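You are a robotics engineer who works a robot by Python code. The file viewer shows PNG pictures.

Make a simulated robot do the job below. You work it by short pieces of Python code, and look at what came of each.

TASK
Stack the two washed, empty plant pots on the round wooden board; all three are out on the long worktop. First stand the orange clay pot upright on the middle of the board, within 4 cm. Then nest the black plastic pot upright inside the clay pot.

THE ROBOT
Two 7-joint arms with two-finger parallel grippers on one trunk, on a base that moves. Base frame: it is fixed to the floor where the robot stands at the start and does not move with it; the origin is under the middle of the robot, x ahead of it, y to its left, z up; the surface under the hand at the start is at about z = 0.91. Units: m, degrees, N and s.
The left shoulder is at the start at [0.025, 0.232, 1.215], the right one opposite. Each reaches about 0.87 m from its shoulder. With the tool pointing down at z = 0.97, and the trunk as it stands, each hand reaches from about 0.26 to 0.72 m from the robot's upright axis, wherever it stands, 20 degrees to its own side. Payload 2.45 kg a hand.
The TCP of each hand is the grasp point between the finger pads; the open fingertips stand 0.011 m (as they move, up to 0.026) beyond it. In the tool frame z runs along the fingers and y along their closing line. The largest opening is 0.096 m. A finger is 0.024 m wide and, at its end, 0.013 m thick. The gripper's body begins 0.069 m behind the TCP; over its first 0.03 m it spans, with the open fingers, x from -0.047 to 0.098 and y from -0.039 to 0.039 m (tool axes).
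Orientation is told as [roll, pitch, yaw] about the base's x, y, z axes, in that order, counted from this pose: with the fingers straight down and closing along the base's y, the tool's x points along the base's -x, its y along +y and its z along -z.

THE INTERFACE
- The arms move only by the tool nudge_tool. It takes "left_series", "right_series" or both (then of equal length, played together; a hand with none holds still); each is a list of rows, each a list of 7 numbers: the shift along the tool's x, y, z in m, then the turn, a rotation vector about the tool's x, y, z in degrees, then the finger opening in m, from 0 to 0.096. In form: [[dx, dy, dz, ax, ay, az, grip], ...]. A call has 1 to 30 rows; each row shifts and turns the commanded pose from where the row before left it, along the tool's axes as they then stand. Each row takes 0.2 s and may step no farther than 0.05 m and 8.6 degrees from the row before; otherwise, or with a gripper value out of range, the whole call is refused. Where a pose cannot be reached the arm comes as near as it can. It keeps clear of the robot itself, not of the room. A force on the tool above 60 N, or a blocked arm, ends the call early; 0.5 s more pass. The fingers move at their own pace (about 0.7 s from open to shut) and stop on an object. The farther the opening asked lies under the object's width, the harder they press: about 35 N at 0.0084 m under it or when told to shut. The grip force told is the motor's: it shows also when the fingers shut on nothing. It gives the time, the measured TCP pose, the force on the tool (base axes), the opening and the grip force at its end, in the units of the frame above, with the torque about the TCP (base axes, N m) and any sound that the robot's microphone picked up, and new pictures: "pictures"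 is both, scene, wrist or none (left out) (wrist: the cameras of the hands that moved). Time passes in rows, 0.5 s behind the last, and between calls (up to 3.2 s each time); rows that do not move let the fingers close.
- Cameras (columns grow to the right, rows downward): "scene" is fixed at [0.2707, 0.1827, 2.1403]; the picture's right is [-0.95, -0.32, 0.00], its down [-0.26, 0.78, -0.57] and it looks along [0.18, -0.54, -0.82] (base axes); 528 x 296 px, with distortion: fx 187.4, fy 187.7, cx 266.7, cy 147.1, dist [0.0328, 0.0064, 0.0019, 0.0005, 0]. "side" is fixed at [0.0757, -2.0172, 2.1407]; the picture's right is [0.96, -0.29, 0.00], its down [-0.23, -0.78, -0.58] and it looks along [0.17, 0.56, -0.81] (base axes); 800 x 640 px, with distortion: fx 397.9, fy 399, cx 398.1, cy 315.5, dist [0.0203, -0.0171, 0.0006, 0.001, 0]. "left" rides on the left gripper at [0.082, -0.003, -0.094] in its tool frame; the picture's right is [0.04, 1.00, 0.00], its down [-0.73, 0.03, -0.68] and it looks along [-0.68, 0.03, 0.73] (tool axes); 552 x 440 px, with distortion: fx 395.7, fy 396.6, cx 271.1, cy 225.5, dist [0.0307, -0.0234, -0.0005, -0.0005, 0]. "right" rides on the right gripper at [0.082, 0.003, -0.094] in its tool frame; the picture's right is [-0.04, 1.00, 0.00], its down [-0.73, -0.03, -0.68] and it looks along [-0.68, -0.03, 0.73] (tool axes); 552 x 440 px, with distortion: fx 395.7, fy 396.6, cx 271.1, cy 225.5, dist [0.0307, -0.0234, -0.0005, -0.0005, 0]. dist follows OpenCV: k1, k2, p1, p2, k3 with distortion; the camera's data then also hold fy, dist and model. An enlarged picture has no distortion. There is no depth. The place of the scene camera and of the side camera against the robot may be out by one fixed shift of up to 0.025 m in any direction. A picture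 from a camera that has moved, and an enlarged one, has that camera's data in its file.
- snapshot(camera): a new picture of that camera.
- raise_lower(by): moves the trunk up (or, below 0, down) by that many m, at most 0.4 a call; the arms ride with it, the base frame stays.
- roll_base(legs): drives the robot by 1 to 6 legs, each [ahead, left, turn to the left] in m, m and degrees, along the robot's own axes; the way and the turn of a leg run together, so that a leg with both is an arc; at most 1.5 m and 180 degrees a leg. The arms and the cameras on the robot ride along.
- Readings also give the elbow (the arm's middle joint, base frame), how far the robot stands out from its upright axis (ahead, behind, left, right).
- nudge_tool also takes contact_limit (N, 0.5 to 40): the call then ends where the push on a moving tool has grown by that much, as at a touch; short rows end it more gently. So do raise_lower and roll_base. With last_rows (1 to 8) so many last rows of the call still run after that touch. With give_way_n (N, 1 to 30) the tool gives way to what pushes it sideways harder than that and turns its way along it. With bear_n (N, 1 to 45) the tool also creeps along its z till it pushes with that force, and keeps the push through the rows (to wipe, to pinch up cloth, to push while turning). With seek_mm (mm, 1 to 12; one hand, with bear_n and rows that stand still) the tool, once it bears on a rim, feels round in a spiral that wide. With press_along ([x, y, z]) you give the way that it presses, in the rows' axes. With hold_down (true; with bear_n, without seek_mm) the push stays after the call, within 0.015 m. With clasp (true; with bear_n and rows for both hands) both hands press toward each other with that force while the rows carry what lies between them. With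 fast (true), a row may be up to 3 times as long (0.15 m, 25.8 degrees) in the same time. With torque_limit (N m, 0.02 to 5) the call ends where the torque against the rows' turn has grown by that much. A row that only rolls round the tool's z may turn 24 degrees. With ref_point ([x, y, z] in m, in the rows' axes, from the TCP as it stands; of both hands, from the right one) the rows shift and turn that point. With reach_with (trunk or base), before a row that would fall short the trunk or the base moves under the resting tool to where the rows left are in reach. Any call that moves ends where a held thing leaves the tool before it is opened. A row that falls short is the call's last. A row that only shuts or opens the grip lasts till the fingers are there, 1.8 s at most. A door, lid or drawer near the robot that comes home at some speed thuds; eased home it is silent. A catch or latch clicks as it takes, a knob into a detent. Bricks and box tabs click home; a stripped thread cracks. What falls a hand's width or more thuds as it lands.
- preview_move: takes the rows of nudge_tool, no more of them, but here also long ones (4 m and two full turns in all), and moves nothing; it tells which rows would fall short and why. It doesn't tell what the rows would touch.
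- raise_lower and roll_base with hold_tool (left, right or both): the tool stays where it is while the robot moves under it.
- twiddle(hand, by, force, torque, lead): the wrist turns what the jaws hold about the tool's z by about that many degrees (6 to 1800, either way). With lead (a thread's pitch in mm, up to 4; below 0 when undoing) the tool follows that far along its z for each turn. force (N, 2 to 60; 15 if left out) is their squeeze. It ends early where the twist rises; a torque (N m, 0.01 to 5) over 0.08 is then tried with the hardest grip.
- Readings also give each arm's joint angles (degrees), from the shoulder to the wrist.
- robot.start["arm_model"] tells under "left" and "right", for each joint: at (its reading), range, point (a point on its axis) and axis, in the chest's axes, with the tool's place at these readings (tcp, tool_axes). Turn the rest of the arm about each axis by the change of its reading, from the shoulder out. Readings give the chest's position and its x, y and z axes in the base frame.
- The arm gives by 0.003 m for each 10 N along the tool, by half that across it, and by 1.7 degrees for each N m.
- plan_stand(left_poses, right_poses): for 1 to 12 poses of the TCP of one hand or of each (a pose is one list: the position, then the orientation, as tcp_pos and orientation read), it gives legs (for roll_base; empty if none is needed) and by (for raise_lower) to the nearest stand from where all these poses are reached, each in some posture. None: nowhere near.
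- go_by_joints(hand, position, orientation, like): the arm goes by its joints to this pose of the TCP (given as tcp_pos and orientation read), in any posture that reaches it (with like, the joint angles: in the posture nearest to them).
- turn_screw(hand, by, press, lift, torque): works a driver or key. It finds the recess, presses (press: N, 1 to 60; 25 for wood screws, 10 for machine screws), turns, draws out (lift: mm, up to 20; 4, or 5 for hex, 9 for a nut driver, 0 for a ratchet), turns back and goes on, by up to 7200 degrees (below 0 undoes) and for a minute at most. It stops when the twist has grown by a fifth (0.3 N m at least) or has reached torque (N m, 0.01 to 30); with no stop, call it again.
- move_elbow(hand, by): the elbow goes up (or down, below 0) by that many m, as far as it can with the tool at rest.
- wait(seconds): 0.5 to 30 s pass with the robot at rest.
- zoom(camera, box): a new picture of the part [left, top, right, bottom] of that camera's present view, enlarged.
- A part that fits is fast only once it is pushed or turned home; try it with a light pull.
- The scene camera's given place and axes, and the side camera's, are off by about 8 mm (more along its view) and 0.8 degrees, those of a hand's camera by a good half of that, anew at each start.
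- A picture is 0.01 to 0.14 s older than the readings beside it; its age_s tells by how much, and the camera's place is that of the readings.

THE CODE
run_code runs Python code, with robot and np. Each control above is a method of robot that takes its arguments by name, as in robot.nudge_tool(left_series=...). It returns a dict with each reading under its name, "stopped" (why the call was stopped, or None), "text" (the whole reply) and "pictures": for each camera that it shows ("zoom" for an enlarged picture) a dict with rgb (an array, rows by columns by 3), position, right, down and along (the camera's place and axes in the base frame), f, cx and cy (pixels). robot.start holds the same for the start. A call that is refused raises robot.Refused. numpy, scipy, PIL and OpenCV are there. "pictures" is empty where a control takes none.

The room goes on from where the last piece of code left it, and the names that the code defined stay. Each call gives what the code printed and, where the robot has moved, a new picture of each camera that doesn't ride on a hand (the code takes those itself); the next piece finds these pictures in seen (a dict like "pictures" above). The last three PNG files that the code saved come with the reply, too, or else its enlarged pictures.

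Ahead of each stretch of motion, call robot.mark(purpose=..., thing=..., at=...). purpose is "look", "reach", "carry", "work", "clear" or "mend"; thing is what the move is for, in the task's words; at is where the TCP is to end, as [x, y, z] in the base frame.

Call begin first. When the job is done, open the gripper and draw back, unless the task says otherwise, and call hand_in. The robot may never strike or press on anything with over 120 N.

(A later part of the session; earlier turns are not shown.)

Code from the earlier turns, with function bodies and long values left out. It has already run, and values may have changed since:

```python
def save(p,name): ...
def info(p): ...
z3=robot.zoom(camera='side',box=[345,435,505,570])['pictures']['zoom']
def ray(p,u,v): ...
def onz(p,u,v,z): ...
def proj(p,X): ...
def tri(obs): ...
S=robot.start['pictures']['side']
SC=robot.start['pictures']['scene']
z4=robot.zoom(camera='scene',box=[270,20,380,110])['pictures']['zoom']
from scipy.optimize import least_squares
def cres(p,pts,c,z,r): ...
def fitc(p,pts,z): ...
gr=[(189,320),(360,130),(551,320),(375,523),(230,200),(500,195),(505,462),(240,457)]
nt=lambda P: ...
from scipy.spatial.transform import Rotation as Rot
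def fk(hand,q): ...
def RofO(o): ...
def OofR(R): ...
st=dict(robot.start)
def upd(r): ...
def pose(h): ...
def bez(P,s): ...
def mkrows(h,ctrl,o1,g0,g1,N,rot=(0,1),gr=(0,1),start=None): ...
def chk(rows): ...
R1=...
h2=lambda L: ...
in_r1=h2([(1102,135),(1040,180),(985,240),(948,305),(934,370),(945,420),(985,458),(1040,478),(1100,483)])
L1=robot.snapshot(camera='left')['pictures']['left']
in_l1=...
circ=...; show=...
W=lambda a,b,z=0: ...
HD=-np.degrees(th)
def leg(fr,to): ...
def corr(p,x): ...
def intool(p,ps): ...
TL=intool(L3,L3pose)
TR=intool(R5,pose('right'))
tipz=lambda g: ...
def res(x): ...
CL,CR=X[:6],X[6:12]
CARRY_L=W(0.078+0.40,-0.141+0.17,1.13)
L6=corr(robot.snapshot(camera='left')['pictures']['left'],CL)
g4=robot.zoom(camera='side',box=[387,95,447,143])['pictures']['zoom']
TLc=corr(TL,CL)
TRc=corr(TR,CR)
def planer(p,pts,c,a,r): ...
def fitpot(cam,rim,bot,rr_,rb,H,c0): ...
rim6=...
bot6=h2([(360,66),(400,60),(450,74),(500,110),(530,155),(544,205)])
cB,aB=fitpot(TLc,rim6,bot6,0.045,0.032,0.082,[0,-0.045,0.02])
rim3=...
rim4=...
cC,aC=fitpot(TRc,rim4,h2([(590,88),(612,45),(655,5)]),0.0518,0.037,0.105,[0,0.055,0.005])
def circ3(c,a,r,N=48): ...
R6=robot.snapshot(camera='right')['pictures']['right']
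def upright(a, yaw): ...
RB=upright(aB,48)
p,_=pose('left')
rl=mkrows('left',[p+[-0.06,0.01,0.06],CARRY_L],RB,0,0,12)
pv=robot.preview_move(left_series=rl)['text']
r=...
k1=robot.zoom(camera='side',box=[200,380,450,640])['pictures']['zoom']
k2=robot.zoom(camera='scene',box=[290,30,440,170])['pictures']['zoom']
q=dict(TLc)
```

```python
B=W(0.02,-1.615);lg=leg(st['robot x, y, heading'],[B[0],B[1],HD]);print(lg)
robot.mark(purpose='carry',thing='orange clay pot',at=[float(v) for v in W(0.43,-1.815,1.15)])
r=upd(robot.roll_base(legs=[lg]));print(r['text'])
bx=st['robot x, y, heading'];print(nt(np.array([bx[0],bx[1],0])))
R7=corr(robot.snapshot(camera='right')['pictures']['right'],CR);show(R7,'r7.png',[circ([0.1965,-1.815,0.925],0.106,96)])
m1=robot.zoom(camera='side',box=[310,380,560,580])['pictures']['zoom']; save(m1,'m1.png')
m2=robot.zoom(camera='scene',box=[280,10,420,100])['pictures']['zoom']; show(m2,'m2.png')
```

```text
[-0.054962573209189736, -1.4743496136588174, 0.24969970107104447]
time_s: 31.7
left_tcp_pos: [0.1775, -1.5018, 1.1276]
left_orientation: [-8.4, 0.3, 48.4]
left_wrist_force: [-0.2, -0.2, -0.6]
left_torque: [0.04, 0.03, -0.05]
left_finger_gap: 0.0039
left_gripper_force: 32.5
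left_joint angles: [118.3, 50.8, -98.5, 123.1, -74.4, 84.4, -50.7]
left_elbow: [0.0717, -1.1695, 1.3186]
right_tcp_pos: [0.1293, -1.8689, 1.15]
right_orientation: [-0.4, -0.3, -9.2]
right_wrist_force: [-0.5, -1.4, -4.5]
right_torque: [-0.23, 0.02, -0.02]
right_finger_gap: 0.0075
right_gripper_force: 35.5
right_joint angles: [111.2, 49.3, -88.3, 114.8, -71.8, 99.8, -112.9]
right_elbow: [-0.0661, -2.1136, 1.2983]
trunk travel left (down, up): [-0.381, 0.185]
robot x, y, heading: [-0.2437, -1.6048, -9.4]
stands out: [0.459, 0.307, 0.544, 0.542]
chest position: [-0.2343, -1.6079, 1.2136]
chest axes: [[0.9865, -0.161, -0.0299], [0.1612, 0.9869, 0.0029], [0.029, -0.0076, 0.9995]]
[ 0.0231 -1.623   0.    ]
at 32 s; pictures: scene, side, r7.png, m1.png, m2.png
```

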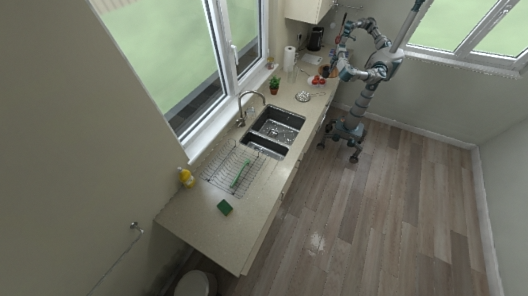

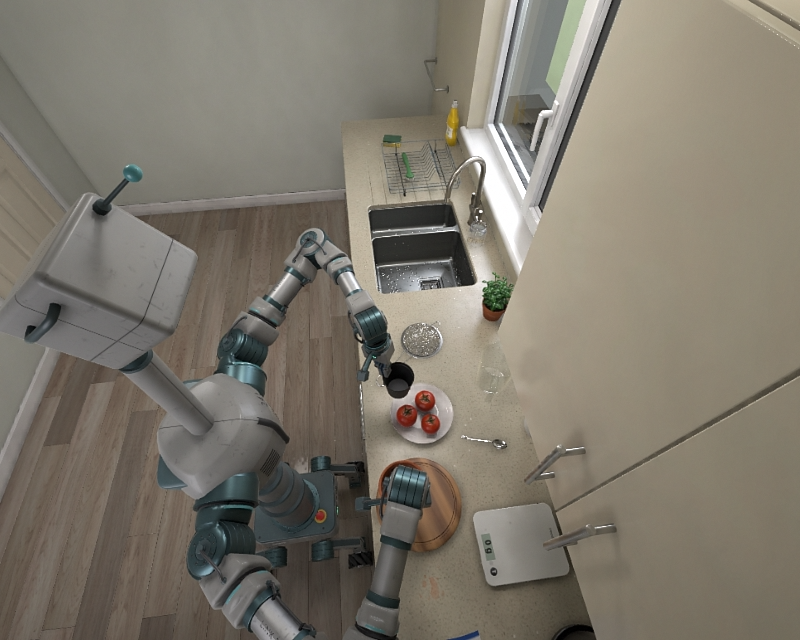

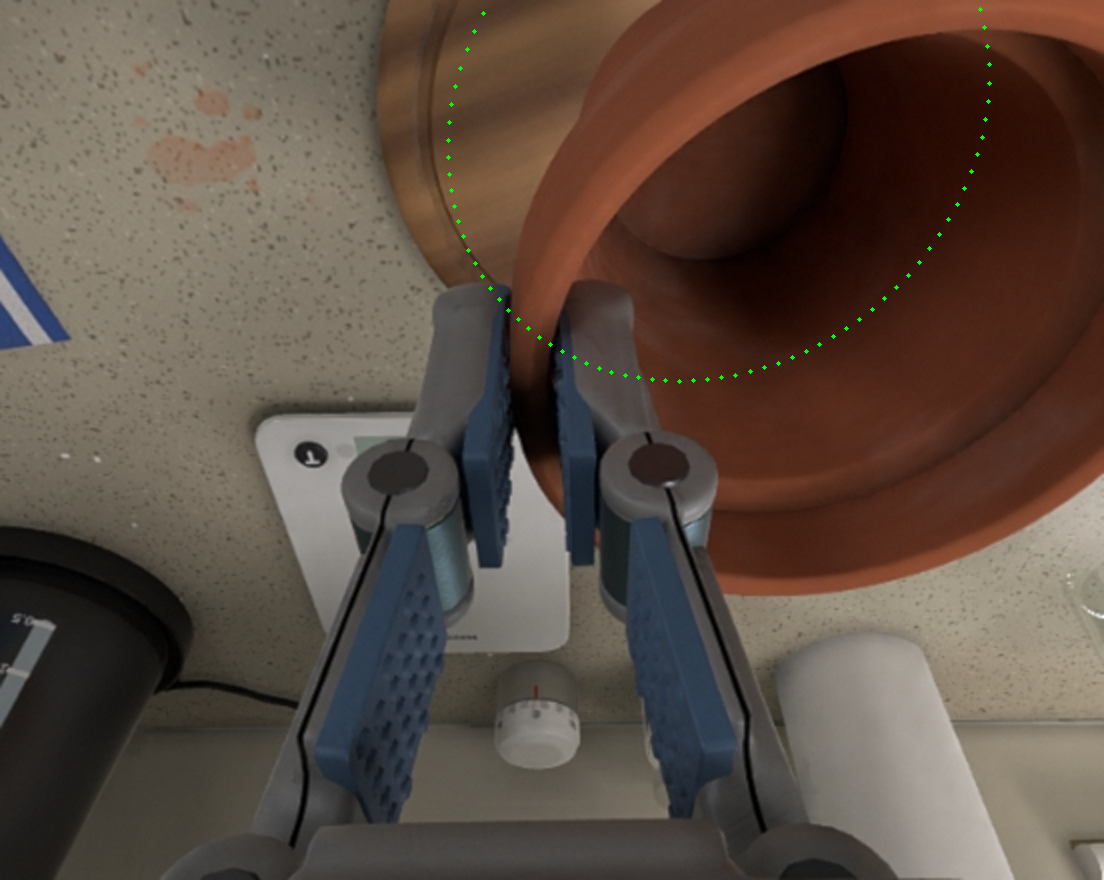

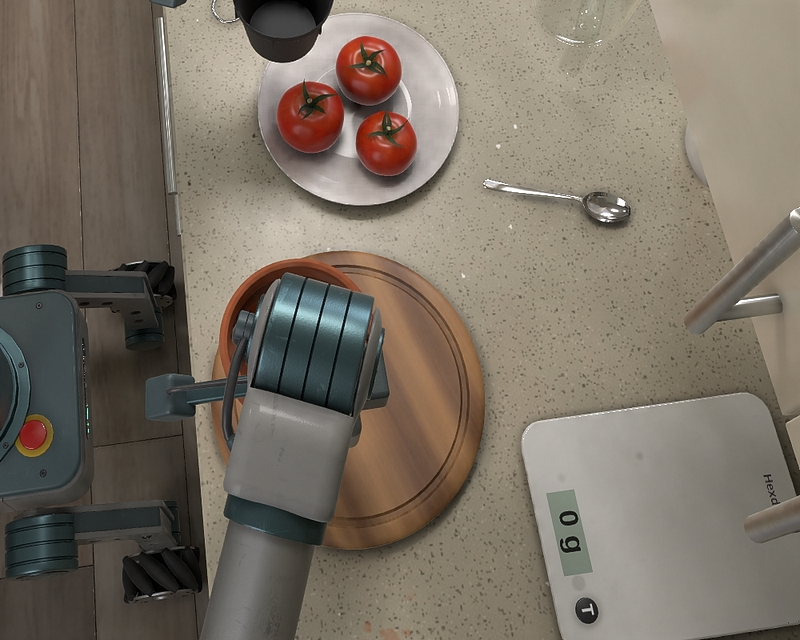

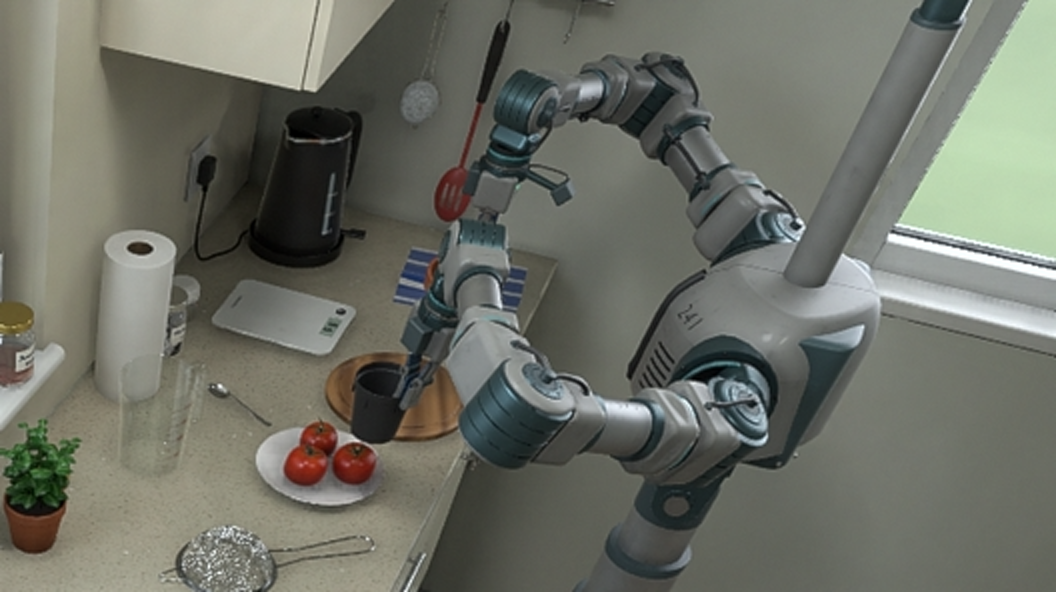

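```python
for a,b in (((212,103),(646,502)),((252,114),(646,482)),((253,184),(677,481))):
    print(onz(R7,*h2([a])[0],0.907)-onz(k1,*b,0.907))
ed=h2([(389,5),(378,70),(378,125),(388,185),(412,240),(445,286)]);gv=h2([(436,5),(420,60),(414,120),(420,175),(440,230),(472,275)])
for z in (0.915,0.92,0.925,0.93):
    c0,_=fitc(z3,gr,z+0.0);s=least_squares(lambda x:cres(R7,gv,x,z,c0[2]),c0[:2]);print(z,c0,s.x,np.abs(s.fun).max())
flo3=h2([(645,227),(690,255),(735,261),(790,245),(840,205),(868,150),(872,100),(862,62)])
flo7=h2([(622,222),(660,250),(705,259),(760,245),(810,207),(840,155),(848,105),(838,63)])
def f(x,rim,flo,a=None):
    if a is None: a=np.array([x[3],x[4],1.]);a/=np.linalg.norm(a)
    return np.r_[planer(TRc,rim,x[:3],a,0.0513),planer(TRc,flo,x[:3]+0.098*a,a,x[5])]
for rim,flo in ((rim3,flo3),(rim4,flo7)):
    s=least_squares(f,[0,0.055,0.005,0,0,0.03],args=(rim,flo),x_scale=[.01,.01,.01,.1,.1,.01]);print(s.x,np.degrees(s.x[3:5]),np.abs(s.fun).max())
```

```text
[-0.0154 -0.0082  0.    ]
[-0.0139 -0.0107  0.    ]
[-0.0176 -0.0153  0.    ]
0.915 [ 0.1973 -1.8132  0.107 ] [ 0.1868 -1.8261] 0.0006218211773628829
0.92 [ 0.1968 -1.814   0.1065] [ 0.1848 -1.8252] 0.0007165895650879661
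0.925 [ 0.1963 -1.8149  0.1061] [ 0.1829 -1.8242] 0.0008085976400034334
0.93 [ 0.1958 -1.8157  0.1057] [ 0.181  -1.8233] 0.0008978306488319904
[ 0.0012  0.0526  0.0063 -0.0096 -0.0066  0.0301] [-0.5517 -0.3776] 0.002258048717524691
[ 0.0004  0.0528  0.0101 -0.0051 -0.0642  0.0308] [-0.2937 -3.6763] 0.0010365035848410031
at 32 s; pictures: none, as the robot has not moved
```

```python
cC=np.array([0.0003,0.0528,0.0102]);aC=np.array([-0.003,-0.064,1]);aC/=np.linalg.norm(aC)
RC=upright(aC,-9.3);BC=np.array([0.182,-1.825,0.925])
PC=BC-RC@(cC+0.105*aC);print(PC,OofR(RC))
rr=mkrows('right',[PC+[-0.005,0,0.085],PC+[0,0,0.016]],RC,0,0,8);chk(rr)
pv=robot.preview_move(right_series=rr)['text'];print(pv)
if 'short' not in pv:
    robot.mark(purpose='carry',thing='orange clay pot',at=[float(v) for v in PC])
    r=upd(robot.nudge_tool(right_series=rr));print(r['stopped'],r['right_tcp_pos'],r['right_orientation'],r['right_wrist_force'])
    if r['stopped'] is None and r['right_wrist_force'][2]<-2.5:
        d=pose('right')[1].T@np.array([0,0,-0.0025])
        r=upd(robot.nudge_tool(right_series=[[*map(float,d),0,0,0,0.0]]*12,contact_limit=4));print(r['text'])
    R8=corr(robot.snapshot(camera='right')['pictures']['right'],CR);show(R8,'r8.png',[circ(BC,0.106,96)])
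    m3=robot.zoom(camera='scene',box=[300,45,360,85])['pictures']['zoom']; show(m3,'m3.png')
```

```text
[ 0.1737 -1.8777  1.0368] [ 3.6619  0.1715 -9.2945]
max step 0.0204 0.75
every row is in reach
None [0.1725, -1.8763, 1.0522] [3.6, 0.4, -9.3] [0.1, -0.1, -5.9]
time_s: 35.8
left_tcp_pos: [0.1786, -1.5013, 1.1299]
left_orientation: [-8.5, 0.3, 48.5]
left_wrist_force: [-0.1, 0.1, 0.0]
left_torque: [-0.02, 0.01, -0.03]
left_finger_gap: 0.0039
left_gripper_force: 32.3
left_joint angles: [118.3, 50.5, -98.4, 123.0, -74.3, 84.4, -50.5]
left_elbow: [0.0735, -1.1672, 1.3181]
right_tcp_pos: [0.1725, -1.8771, 1.0393]
right_orientation: [3.8, 0.4, -9.3]
right_wrist_force: [0.4, -1.4, -4.1]
right_torque: [-0.23, 0.02, 0.0]
right_finger_gap: 0.0075
right_gripper_force: 35.3
right_joint angles: [99.1, 50.0, -93.8, 110.2, -82.7, 87.1, -120.0]
right_elbow: [-0.0555, -2.1149, 1.2426]
right joints allow a turn about the tool's z of: [290.0, -50.0]
trunk travel left (down, up): [-0.381, 0.186]
robot x, y, heading: [-0.2436, -1.6046, -9.4]
stands out: [0.509, 0.306, 0.546, 0.544]
chest position: [-0.2333, -1.6046, 1.2126]
chest axes: [[0.9865, -0.1611, -0.0301], [0.1612, 0.9869, 0.0003], [0.0296, -0.0051, 0.9995]]
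stopped in row 8 (right hand): the force on the tool changed by as much as was asked; the commanded pose now lies on the row's line, as far along as the tool got
at 36 s; pictures: scene, side, r8.png, m3.png
```

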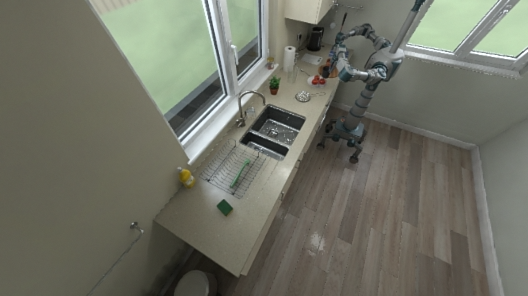

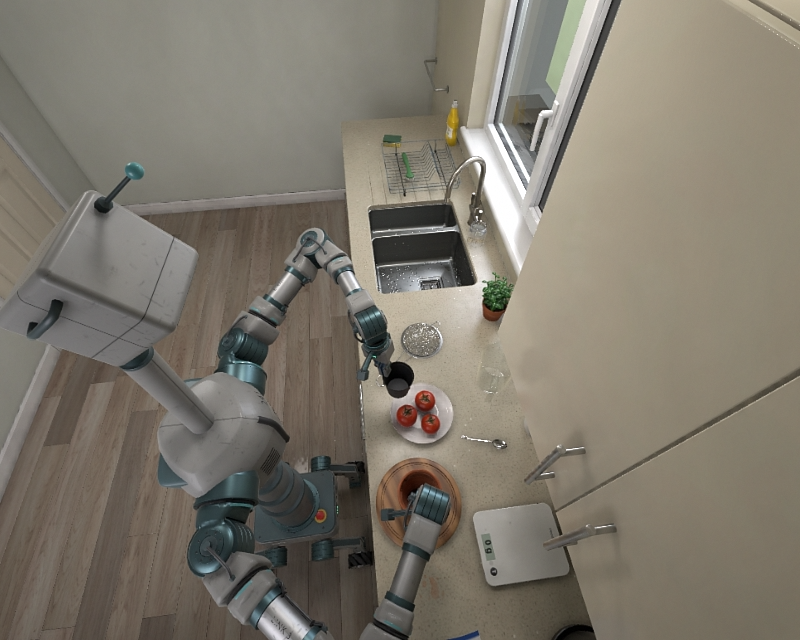

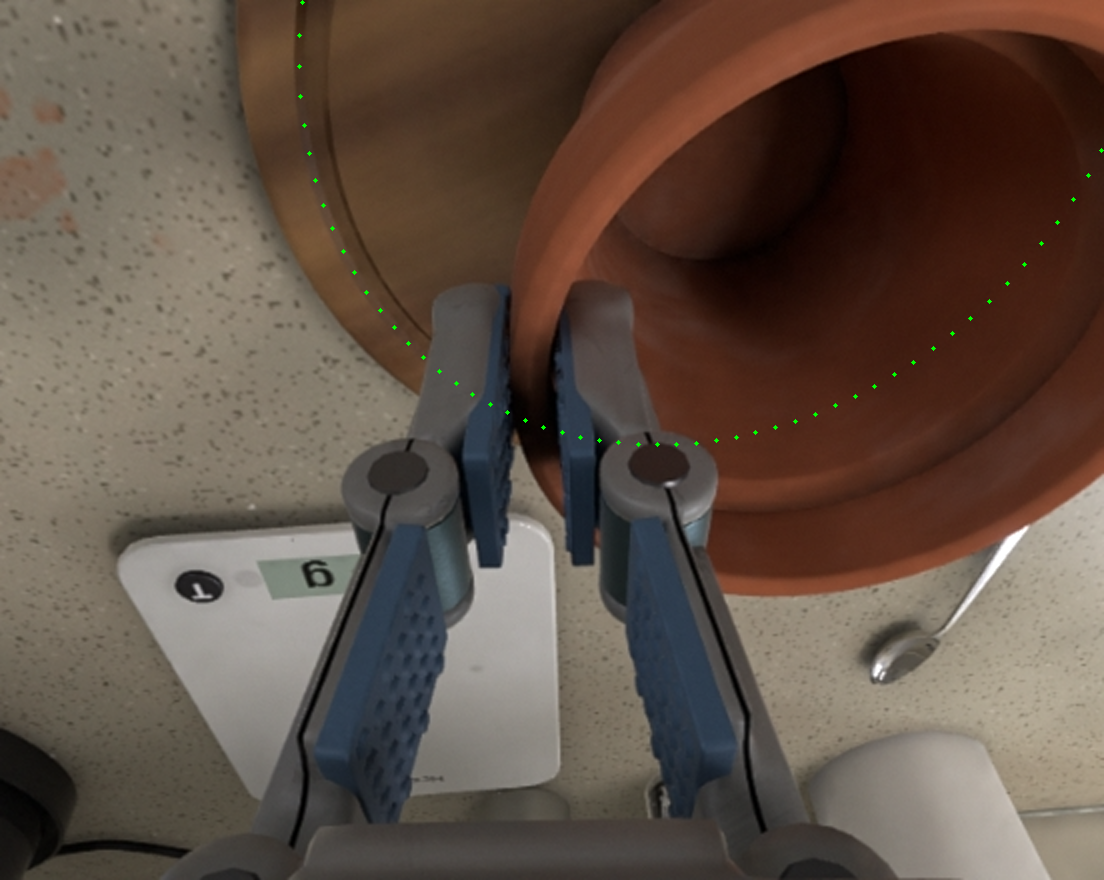

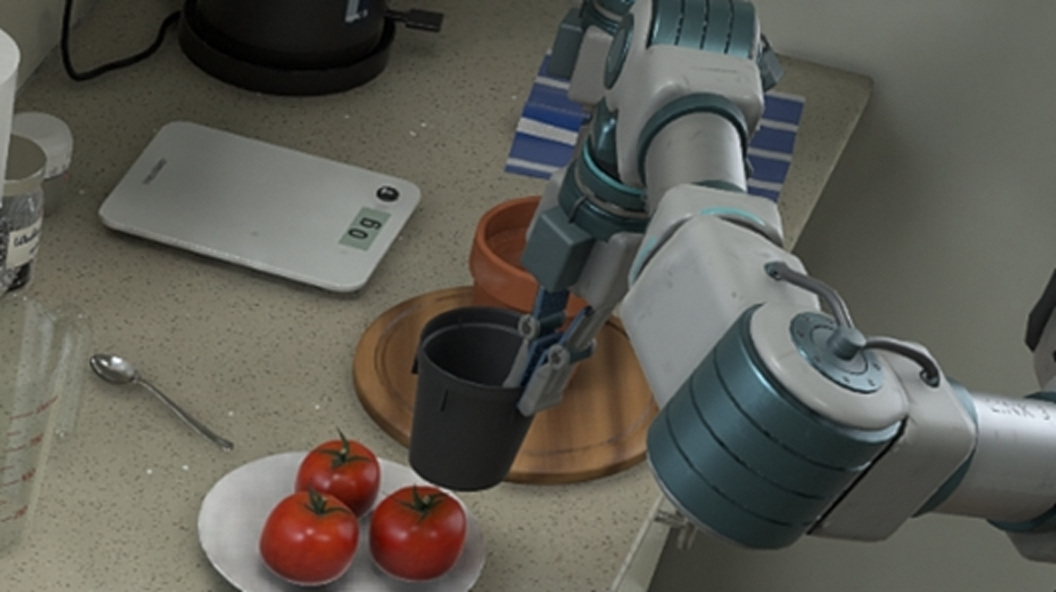

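```python
PR=W(0.48,-1.995,1.13)
p,R=pose('right');d=R.T@np.array([0,0,-0.0015])
pre=[[*map(float,d),0,0,0,0.0],[0,0,0,0,0,0,0.034]]
p1=p+[0,0,-0.0015]
rr=pre+mkrows('right',[p1+[0,0,0.06],p1+[0,-0.005,0.09],PR],[0,0,-9.4],0.034,0.034,9,start=(p1,R));chk(rr)
pv=robot.preview_move(right_series=rr)['text'];print(pv)
if 'short' not in pv:
    robot.mark(purpose='clear',thing='orange clay pot',at=[float(v) for v in PR])
    r=upd(robot.nudge_tool(right_series=rr));print(r['text'])
    R9=corr(robot.snapshot(camera='right')['pictures']['right'],CR);show(R9,'r9.png',[circ(BC,0.106,96)])
    m4=robot.zoom(camera='side',box=[345,435,505,570])['pictures']['zoom']; save(m4,'m4.png')
```

```text
max step 0.0376 0.63
every row is in reach
time_s: 38.6
left_tcp_pos: [0.1784, -1.5008, 1.1304]
left_orientation: [-8.5, 0.3, 48.5]
left_wrist_force: [0.1, 0.3, -0.4]
left_torque: [0.04, 0.05, 0.02]
left_finger_gap: 0.0039
left_gripper_force: 33.1
left_joint angles: [118.3, 50.5, -98.5, 123.0, -74.3, 84.4, -50.6]
left_elbow: [0.0735, -1.1672, 1.3181]
right_tcp_pos: [0.1456, -2.0463, 1.1288]
right_orientation: [0.1, -0.2, -9.2]
right_wrist_force: [-0.2, -0.5, -0.5]
right_torque: [-0.01, -0.03, 0.01]
right_finger_gap: 0.0339
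right_gripper_force: 0.0
right_joint angles: [107.8, 66.0, -89.8, 101.4, -80.5, 103.2, -143.5]
right_elbow: [-0.1468, -2.1613, 1.2596]
right joints allow a turn about the tool's z of: [310.0, -20.0]
trunk travel left (down, up): [-0.381, 0.186]
robot x, y, heading: [-0.2436, -1.6045, -9.4]
stands out: [0.508, 0.307, 0.545, 0.603]
chest position: [-0.2348, -1.6054, 1.2127]
chest axes: [[0.9865, -0.1611, -0.0294], [0.1612, 0.9869, 0.0009], [0.0288, -0.0057, 0.9996]]
at 39 s; pictures: scene, side, r9.png, m4.png
```

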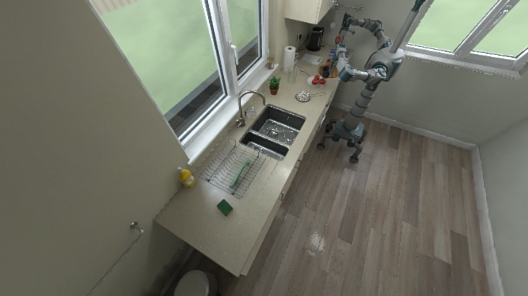

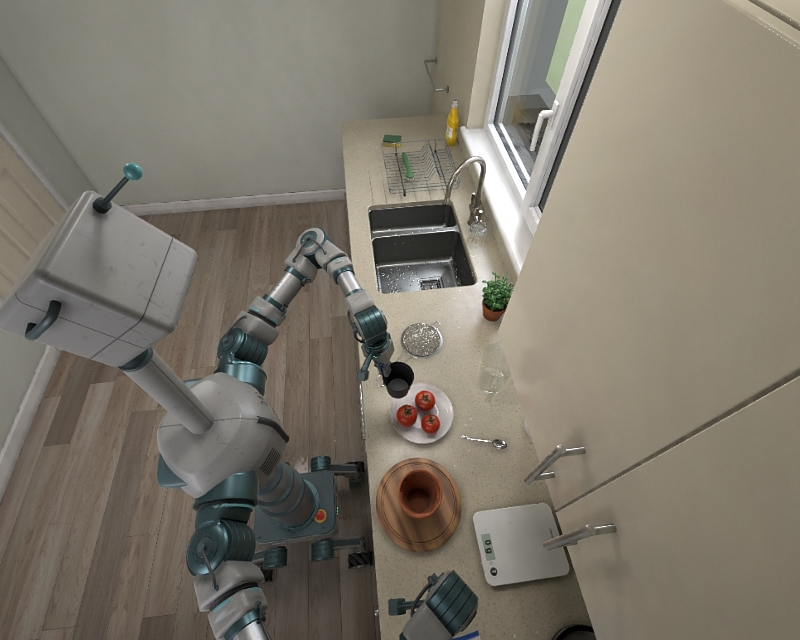

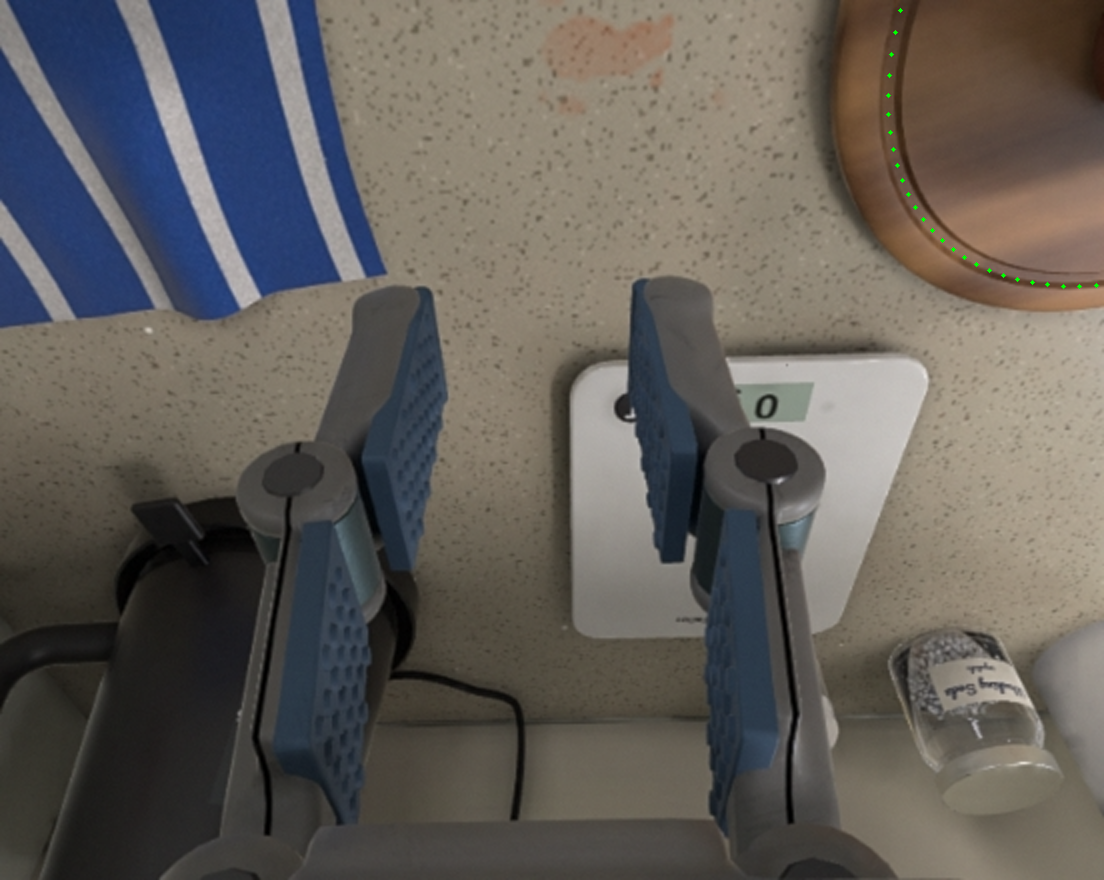

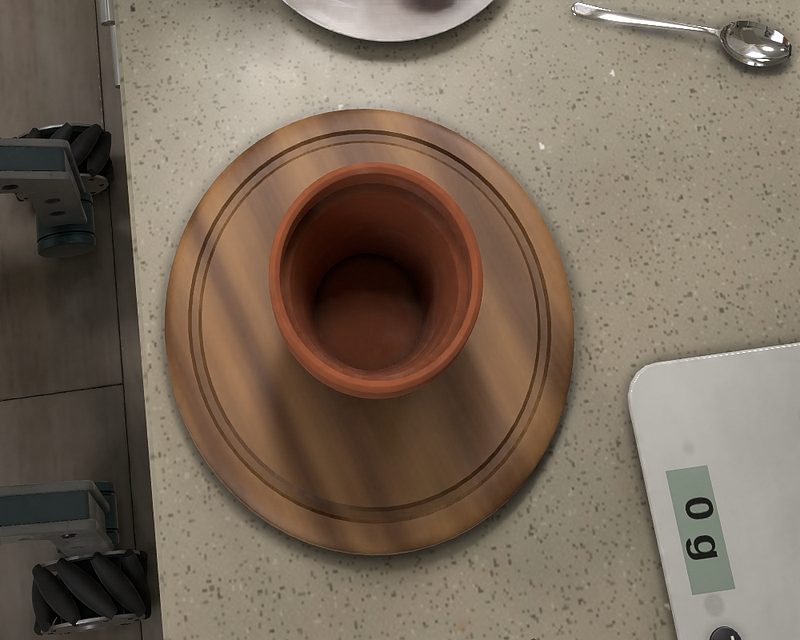

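```python
in_m4=[(279,278),(376,173),(472,275),(375,380),(308,203),(445,203),(443,350),(307,351)]
c,_=fitc(m4,in_m4,1.029);print(c,_,'from the board centre',c[:2]-fitc(m4,gr,0.925)[0][:2])
CC=np.array([c[0]-0.0138,c[1]-0.0100,1.029]);print(CC)
RB=upright(aB,35)
PB=CC+[0,0,0.012]-RB@(cB+0.082*aB);print(PB)
p,_=pose('left')
rl=mkrows('left',[p+[0,-0.1,0.04],PB+[0,0.02,0.05],PB],RB,0,0,13);chk(rl)
dn=RB.T@np.array([0,0,-0.08])
pv=robot.preview_move(left_series=rl+[[*map(float,dn),0,0,0,0.0]])['text'];print(pv)
if 'short' not in pv:
    robot.mark(purpose='carry',thing='black plastic pot',at=[float(v) for v in PB+[0,0,-0.08]])
    r=upd(robot.nudge_tool(left_series=rl));print(r['text'])
    L8=corr(robot.snapshot(camera='left')['pictures']['left'],CL);p,R=pose('left')
    show(L8,'l8.png',[circ(CC,0.0513),circ3(p+R@cB,R@aB,0.045),circ(BC,0.106,96)])
    m5=robot.zoom(camera='side',box=[345,435,505,570])['pictures']['zoom']; save(m5,'m5.png')
    m6=robot.zoom(camera='scene',box=[300,45,360,85])['pictures']['zoom']; show(m6,'m6.png')
```

```text
[ 0.1954 -1.8127  0.0527] 0.0013268742725268332 from the board centre [-0.0008  0.0021]
[ 0.1816 -1.8227  1.029 ]
[ 0.1549 -1.7868  1.1364]
max step 0.0347 1.56
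every row is in reach
time_s: 41.9
left_tcp_pos: [0.1548, -1.7863, 1.1365]
left_orientation: [-8.3, 0.7, 35.2]
left_wrist_force: [-0.2, -0.1, -0.4]
left_torque: [0.01, 0.02, 0.01]
left_finger_gap: 0.0039
left_gripper_force: 32.9
left_joint angles: [114.8, 3.5, -94.6, 89.9, -71.8, 80.2, -50.1]
left_elbow: [0.1283, -1.4358, 1.3455]
right_tcp_pos: [0.1459, -2.0464, 1.1291]
right_orientation: [-0.2, -0.2, -9.2]
right_wrist_force: [0.4, 0.8, -0.1]
right_torque: [-0.01, 0.03, 0.03]
right_finger_gap: 0.0339
right_gripper_force: 0.0
right_joint angles: [108.0, 65.7, -89.8, 101.7, -80.6, 103.4, -143.0]
right_elbow: [-0.1449, -2.1615, 1.2589]
left joints allow a turn about the tool's z of: [120.0, -270.0]
trunk travel left (down, up): [-0.381, 0.186]
robot x, y, heading: [-0.2436, -1.6045, -9.4]
stands out: [0.508, 0.307, 0.293, 0.605]
chest position: [-0.2344, -1.6078, 1.2129]
chest axes: [[0.9865, -0.1611, -0.0299], [0.1612, 0.9869, 0.003], [0.029, -0.0077, 0.9995]]
at 42 s; pictures: scene, side, l8.png, m5.png, m6.png
```

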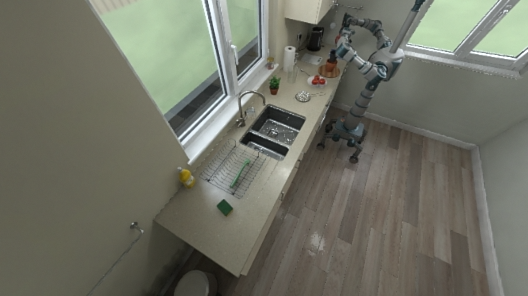

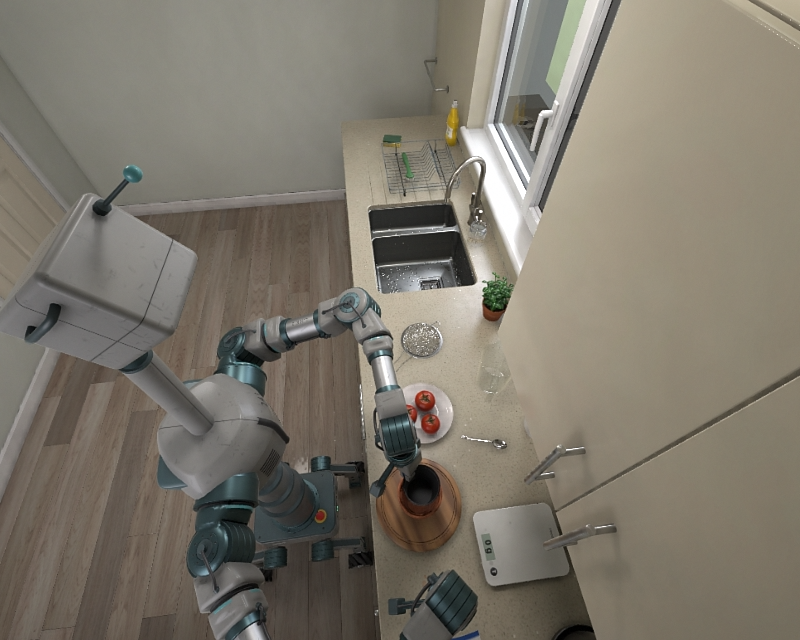

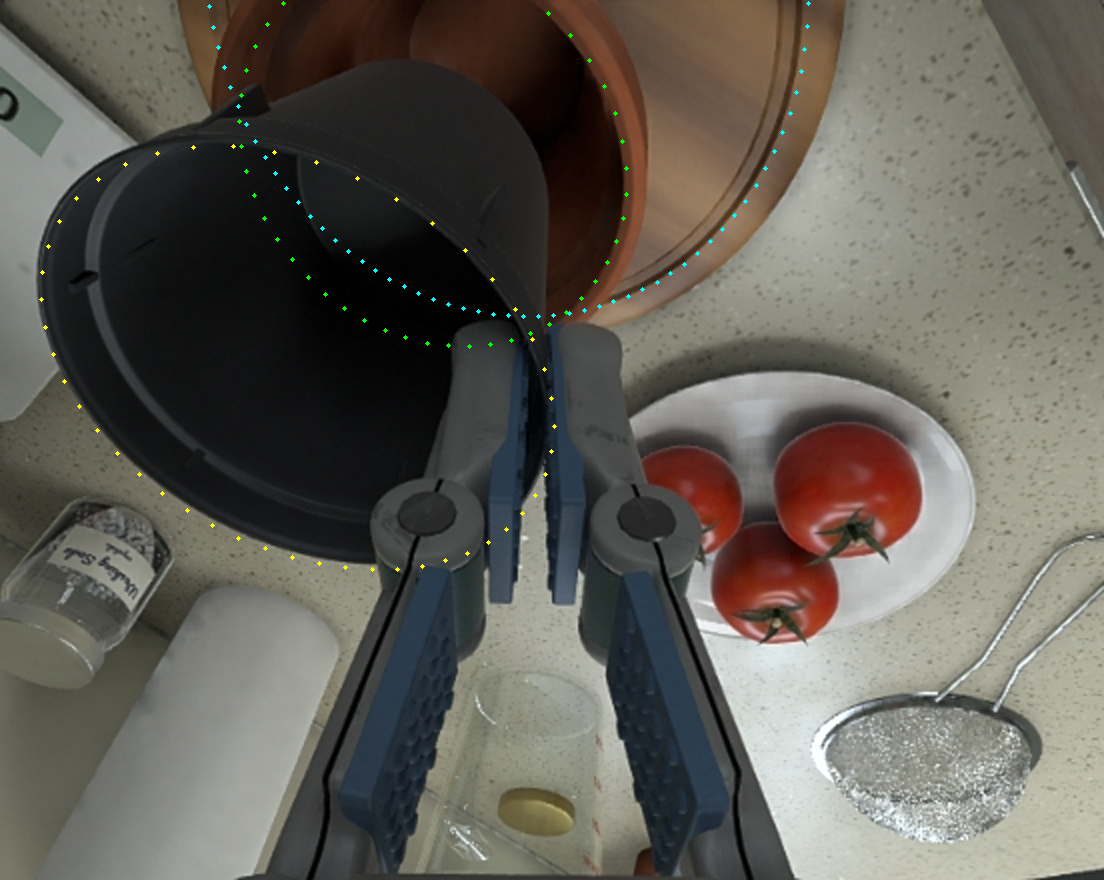

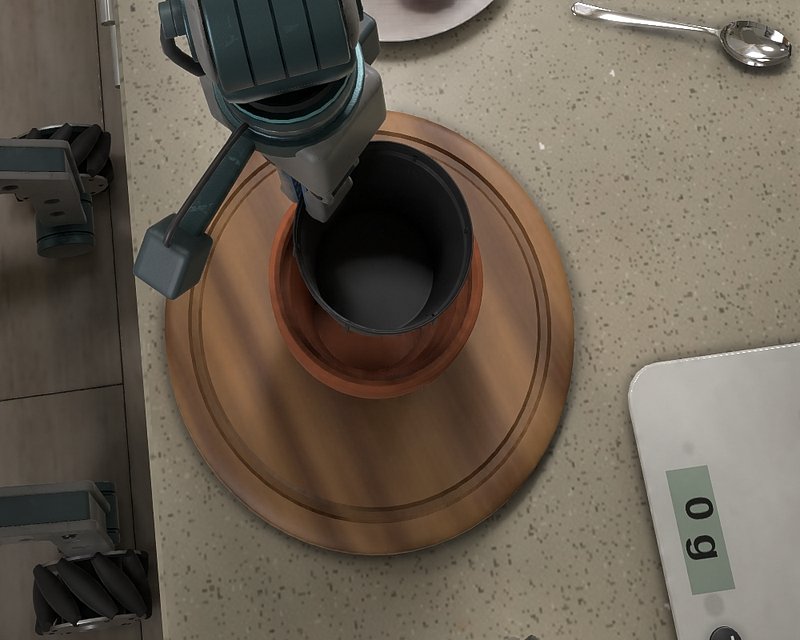

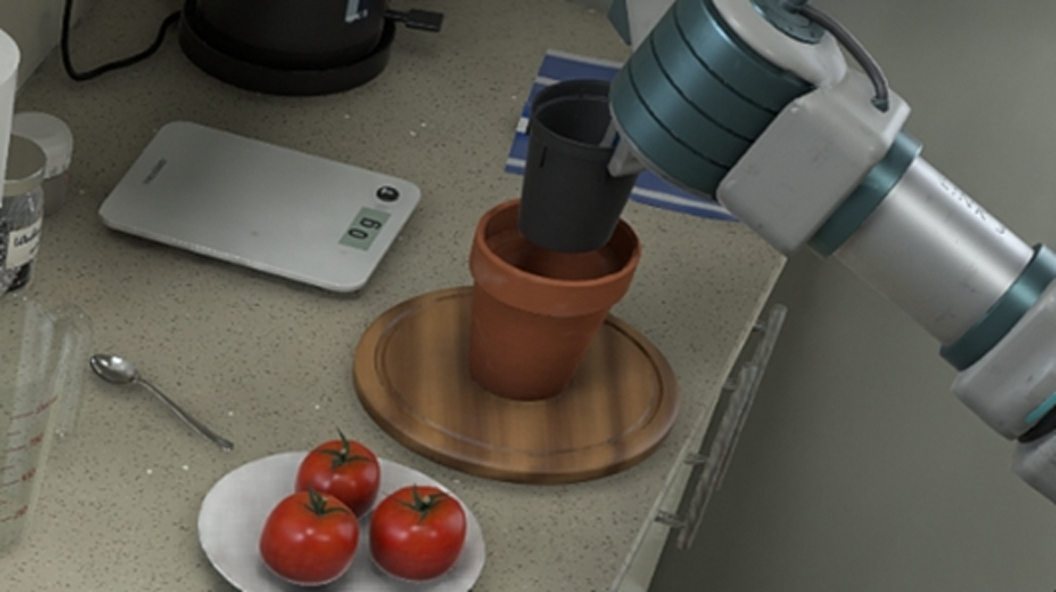

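```python
cb,_=fitc(m5,[(293,245),(385,141),(472,240),(382,335),(447,168),(445,308),(318,306)],1.122);print(cb,cb[:2]-c[:2])
p,R=pose('left');T=np.array([p[0],p[1],1.059]);T[:2]-=0.5*(cb[:2]-c[:2])
rl=mkrows('left',[T],None,0,0,8);chk(rl)
r=upd(robot.nudge_tool(left_series=rl));print(r['text'])
L9=corr(robot.snapshot(camera='left')['pictures']['left'],CL);show(L9,'l9.png',[circ(CC,0.0513)])
m7=robot.zoom(camera='side',box=[375,455,465,527])['pictures']['zoom']; save(m7,'m7.png')
m8=robot.zoom(camera='scene',box=[310,55,350,80])['pictures']['zoom']; show(m8,'m8.png')
```

```text
[ 0.1944 -1.8133  0.0461] [-0.0011 -0.0006]
max step 0.0142 0.0
time_s: 43.8
left_tcp_pos: [0.1561, -1.7857, 1.0588]
left_orientation: [-8.4, 0.7, 35.2]
left_wrist_force: [-0.2, -0.2, 0.5]
left_torque: [0.01, 0.0, -0.01]
left_finger_gap: 0.0039
left_gripper_force: 32.9
left_joint angles: [108.7, 3.4, -99.8, 93.7, -78.7, 73.8, -46.9]
left_elbow: [0.1419, -1.4406, 1.3105]
right_tcp_pos: [0.1458, -2.0464, 1.1291]
right_orientation: [-0.2, -0.2, -9.2]
right_wrist_force: [0.5, -0.1, 0.3]
right_torque: [0.0, -0.01, -0.01]
right_finger_gap: 0.0339
right_gripper_force: 0.2
right_joint angles: [108.0, 65.8, -89.8, 101.7, -80.6, 103.4, -143.0]
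right_elbow: [-0.1449, -2.1615, 1.2589]
left joints allow a turn about the tool's z of: [120.0, -260.0]
trunk travel left (down, up): [-0.381, 0.186]
robot x, y, heading: [-0.2436, -1.6046, -9.4]
stands out: [0.508, 0.307, 0.293, 0.605]
chest position: [-0.2344, -1.6078, 1.2129]
chest axes: [[0.9865, -0.161, -0.0299], [0.1612, 0.9869, 0.0029], [0.029, -0.0077, 0.9996]]
at 44 s; pictures: scene, side, l9.png, m7.png, m8.png
```

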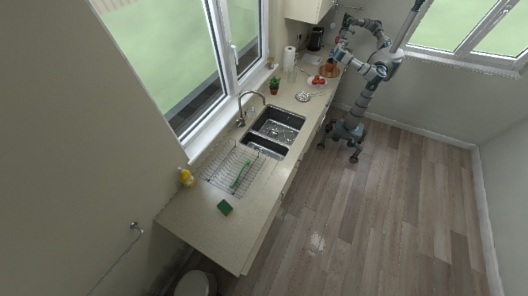

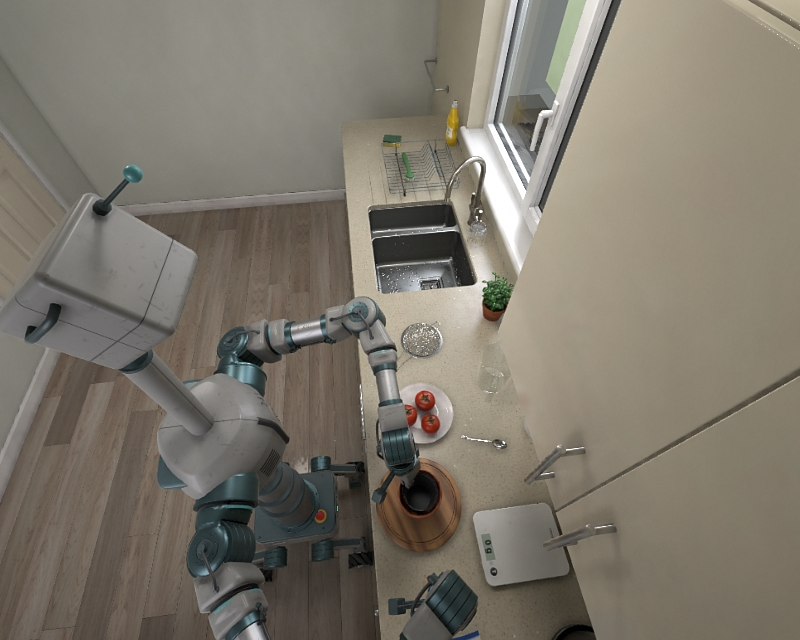

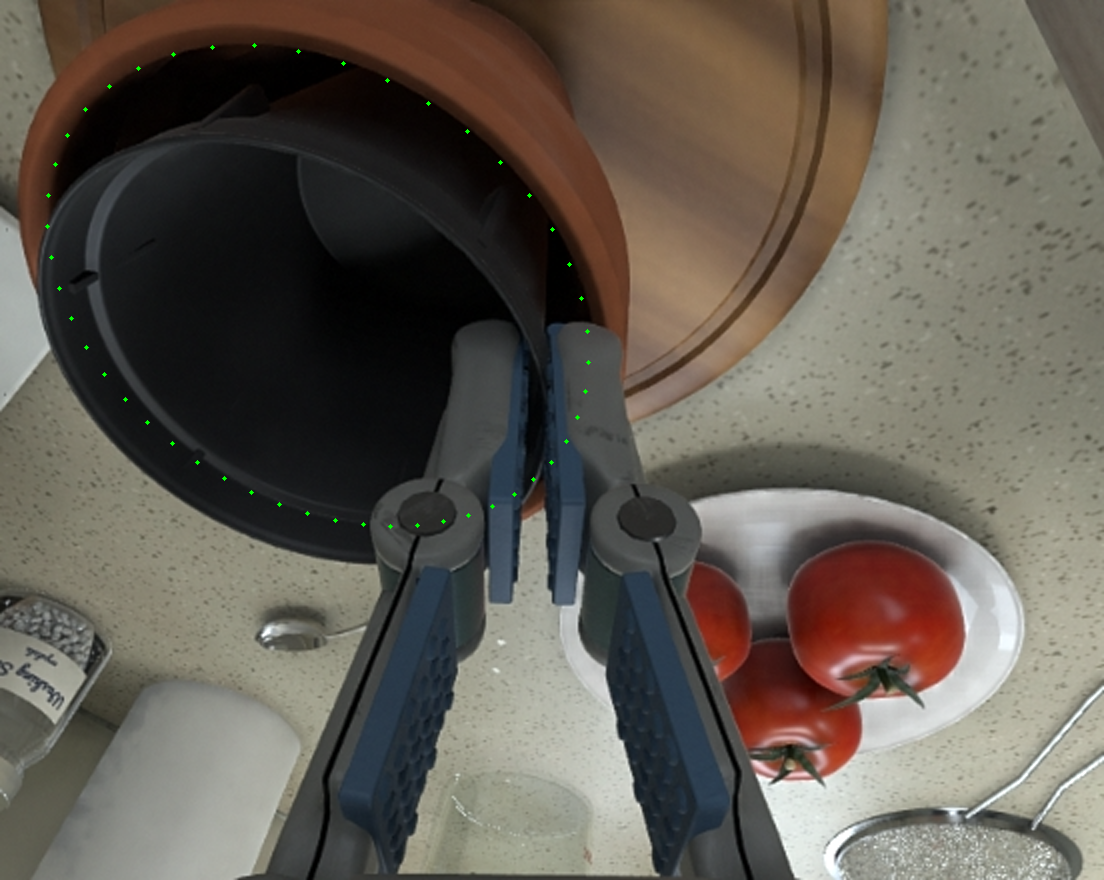

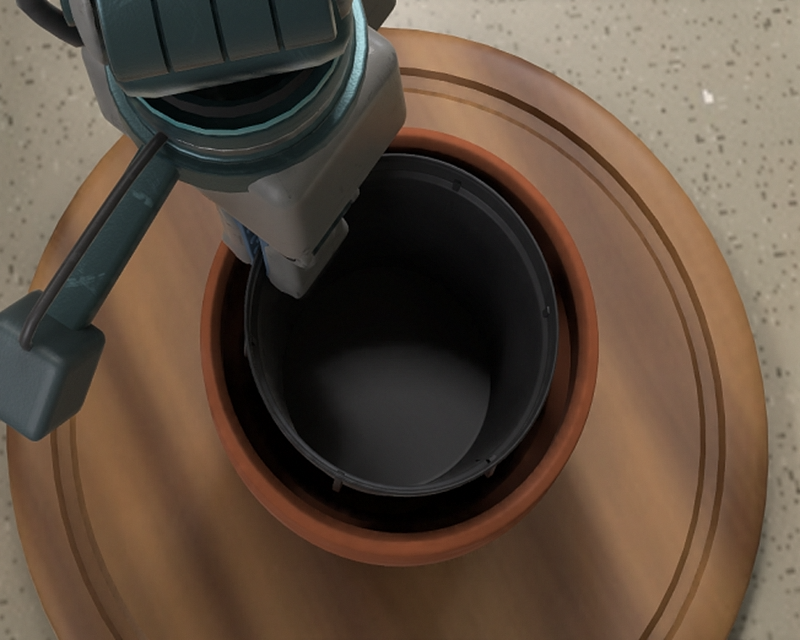

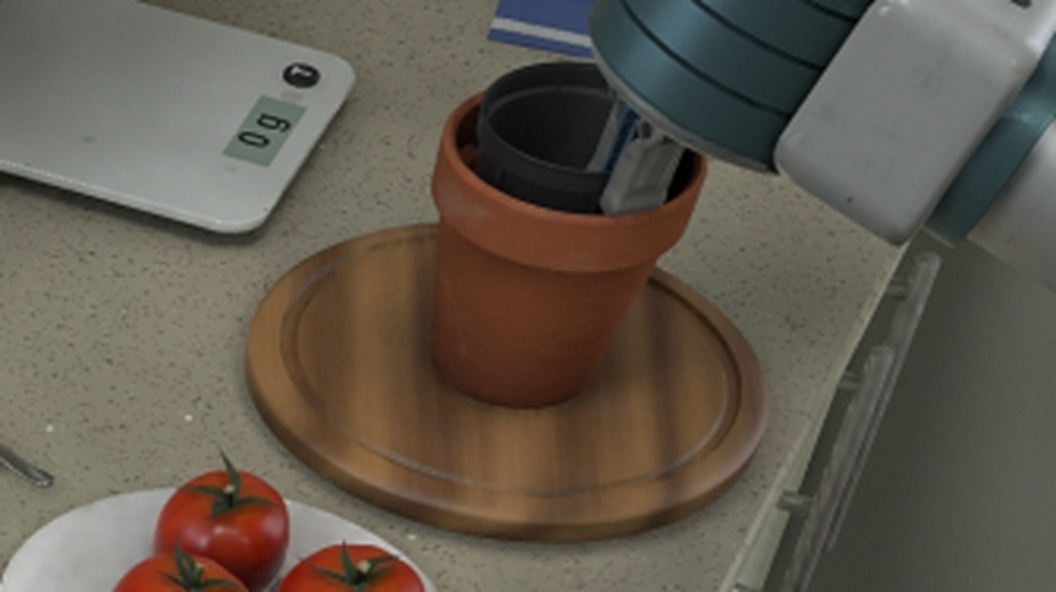

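```python
PL=W(0.43,-1.57,1.17)
p,R=pose('left')
rl=[[0,0,0,0,0,0,0.02],[0,0,0,0,0,0,0.02]]+mkrows('left',[p+[0,0.003,0.08],PL],[0,0,25],0.02,0.096,9,gr=(0.3,1));chk(rl)
pv=robot.preview_move(left_series=rl)['text'];print(pv)
if 'short' not in pv:
    robot.mark(purpose='clear',thing='black plastic pot',at=[float(v) for v in PL])
    r=upd(robot.nudge_tool(left_series=rl));print(r['text'])
    m9=robot.zoom(camera='side',box=[345,435,505,570])['pictures']['zoom']; save(m9,'m9.png')
    m10=robot.zoom(camera='scene',box=[310,55,350,80])['pictures']['zoom']; show(m10,'m10.png')
    m11=robot.zoom(camera='side',box=[385,465,455,521])['pictures']['zoom']; save(m11,'m11.png')
```

```text
max step 0.0357 2.2
every row is in reach
time_s: 46.6
left_tcp_pos: [0.1677, -1.6185, 1.1712]
left_orientation: [-0.1, -0.2, 24.7]
left_wrist_force: [0.9, 0.1, -0.9]
left_torque: [-0.01, 0.02, 0.02]
left_finger_gap: 0.0959
left_gripper_force: 0.1
left_joint angles: [118.1, 26.3, -93.3, 105.2, -65.1, 92.0, -67.3]
left_elbow: [0.1199, -1.3013, 1.3572]
right_tcp_pos: [0.1459, -2.0463, 1.129]
right_orientation: [-0.2, -0.2, -9.2]
right_wrist_force: [0.4, 0.2, 0.5]
right_torque: [0.0, -0.02, 0.01]
right_finger_gap: 0.0339
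right_gripper_force: 0.1
right_joint angles: [107.9, 65.9, -89.8, 101.6, -80.6, 103.3, -143.3]
right_elbow: [-0.1451, -2.159, 1.2609]
left joints allow a turn about the tool's z of: [110.0, -270.0]
trunk travel left (down, up): [-0.381, 0.186]
robot x, y, heading: [-0.2436, -1.6046, -9.4]
stands out: [0.508, 0.307, 0.415, 0.603]
chest position: [-0.2346, -1.6057, 1.2121]
chest axes: [[0.9865, -0.1611, -0.0297], [0.1612, 0.9869, 0.0017], [0.0291, -0.0065, 0.9996]]
at 47 s; pictures: scene, side, m9.png, m10.png, m11.png
```

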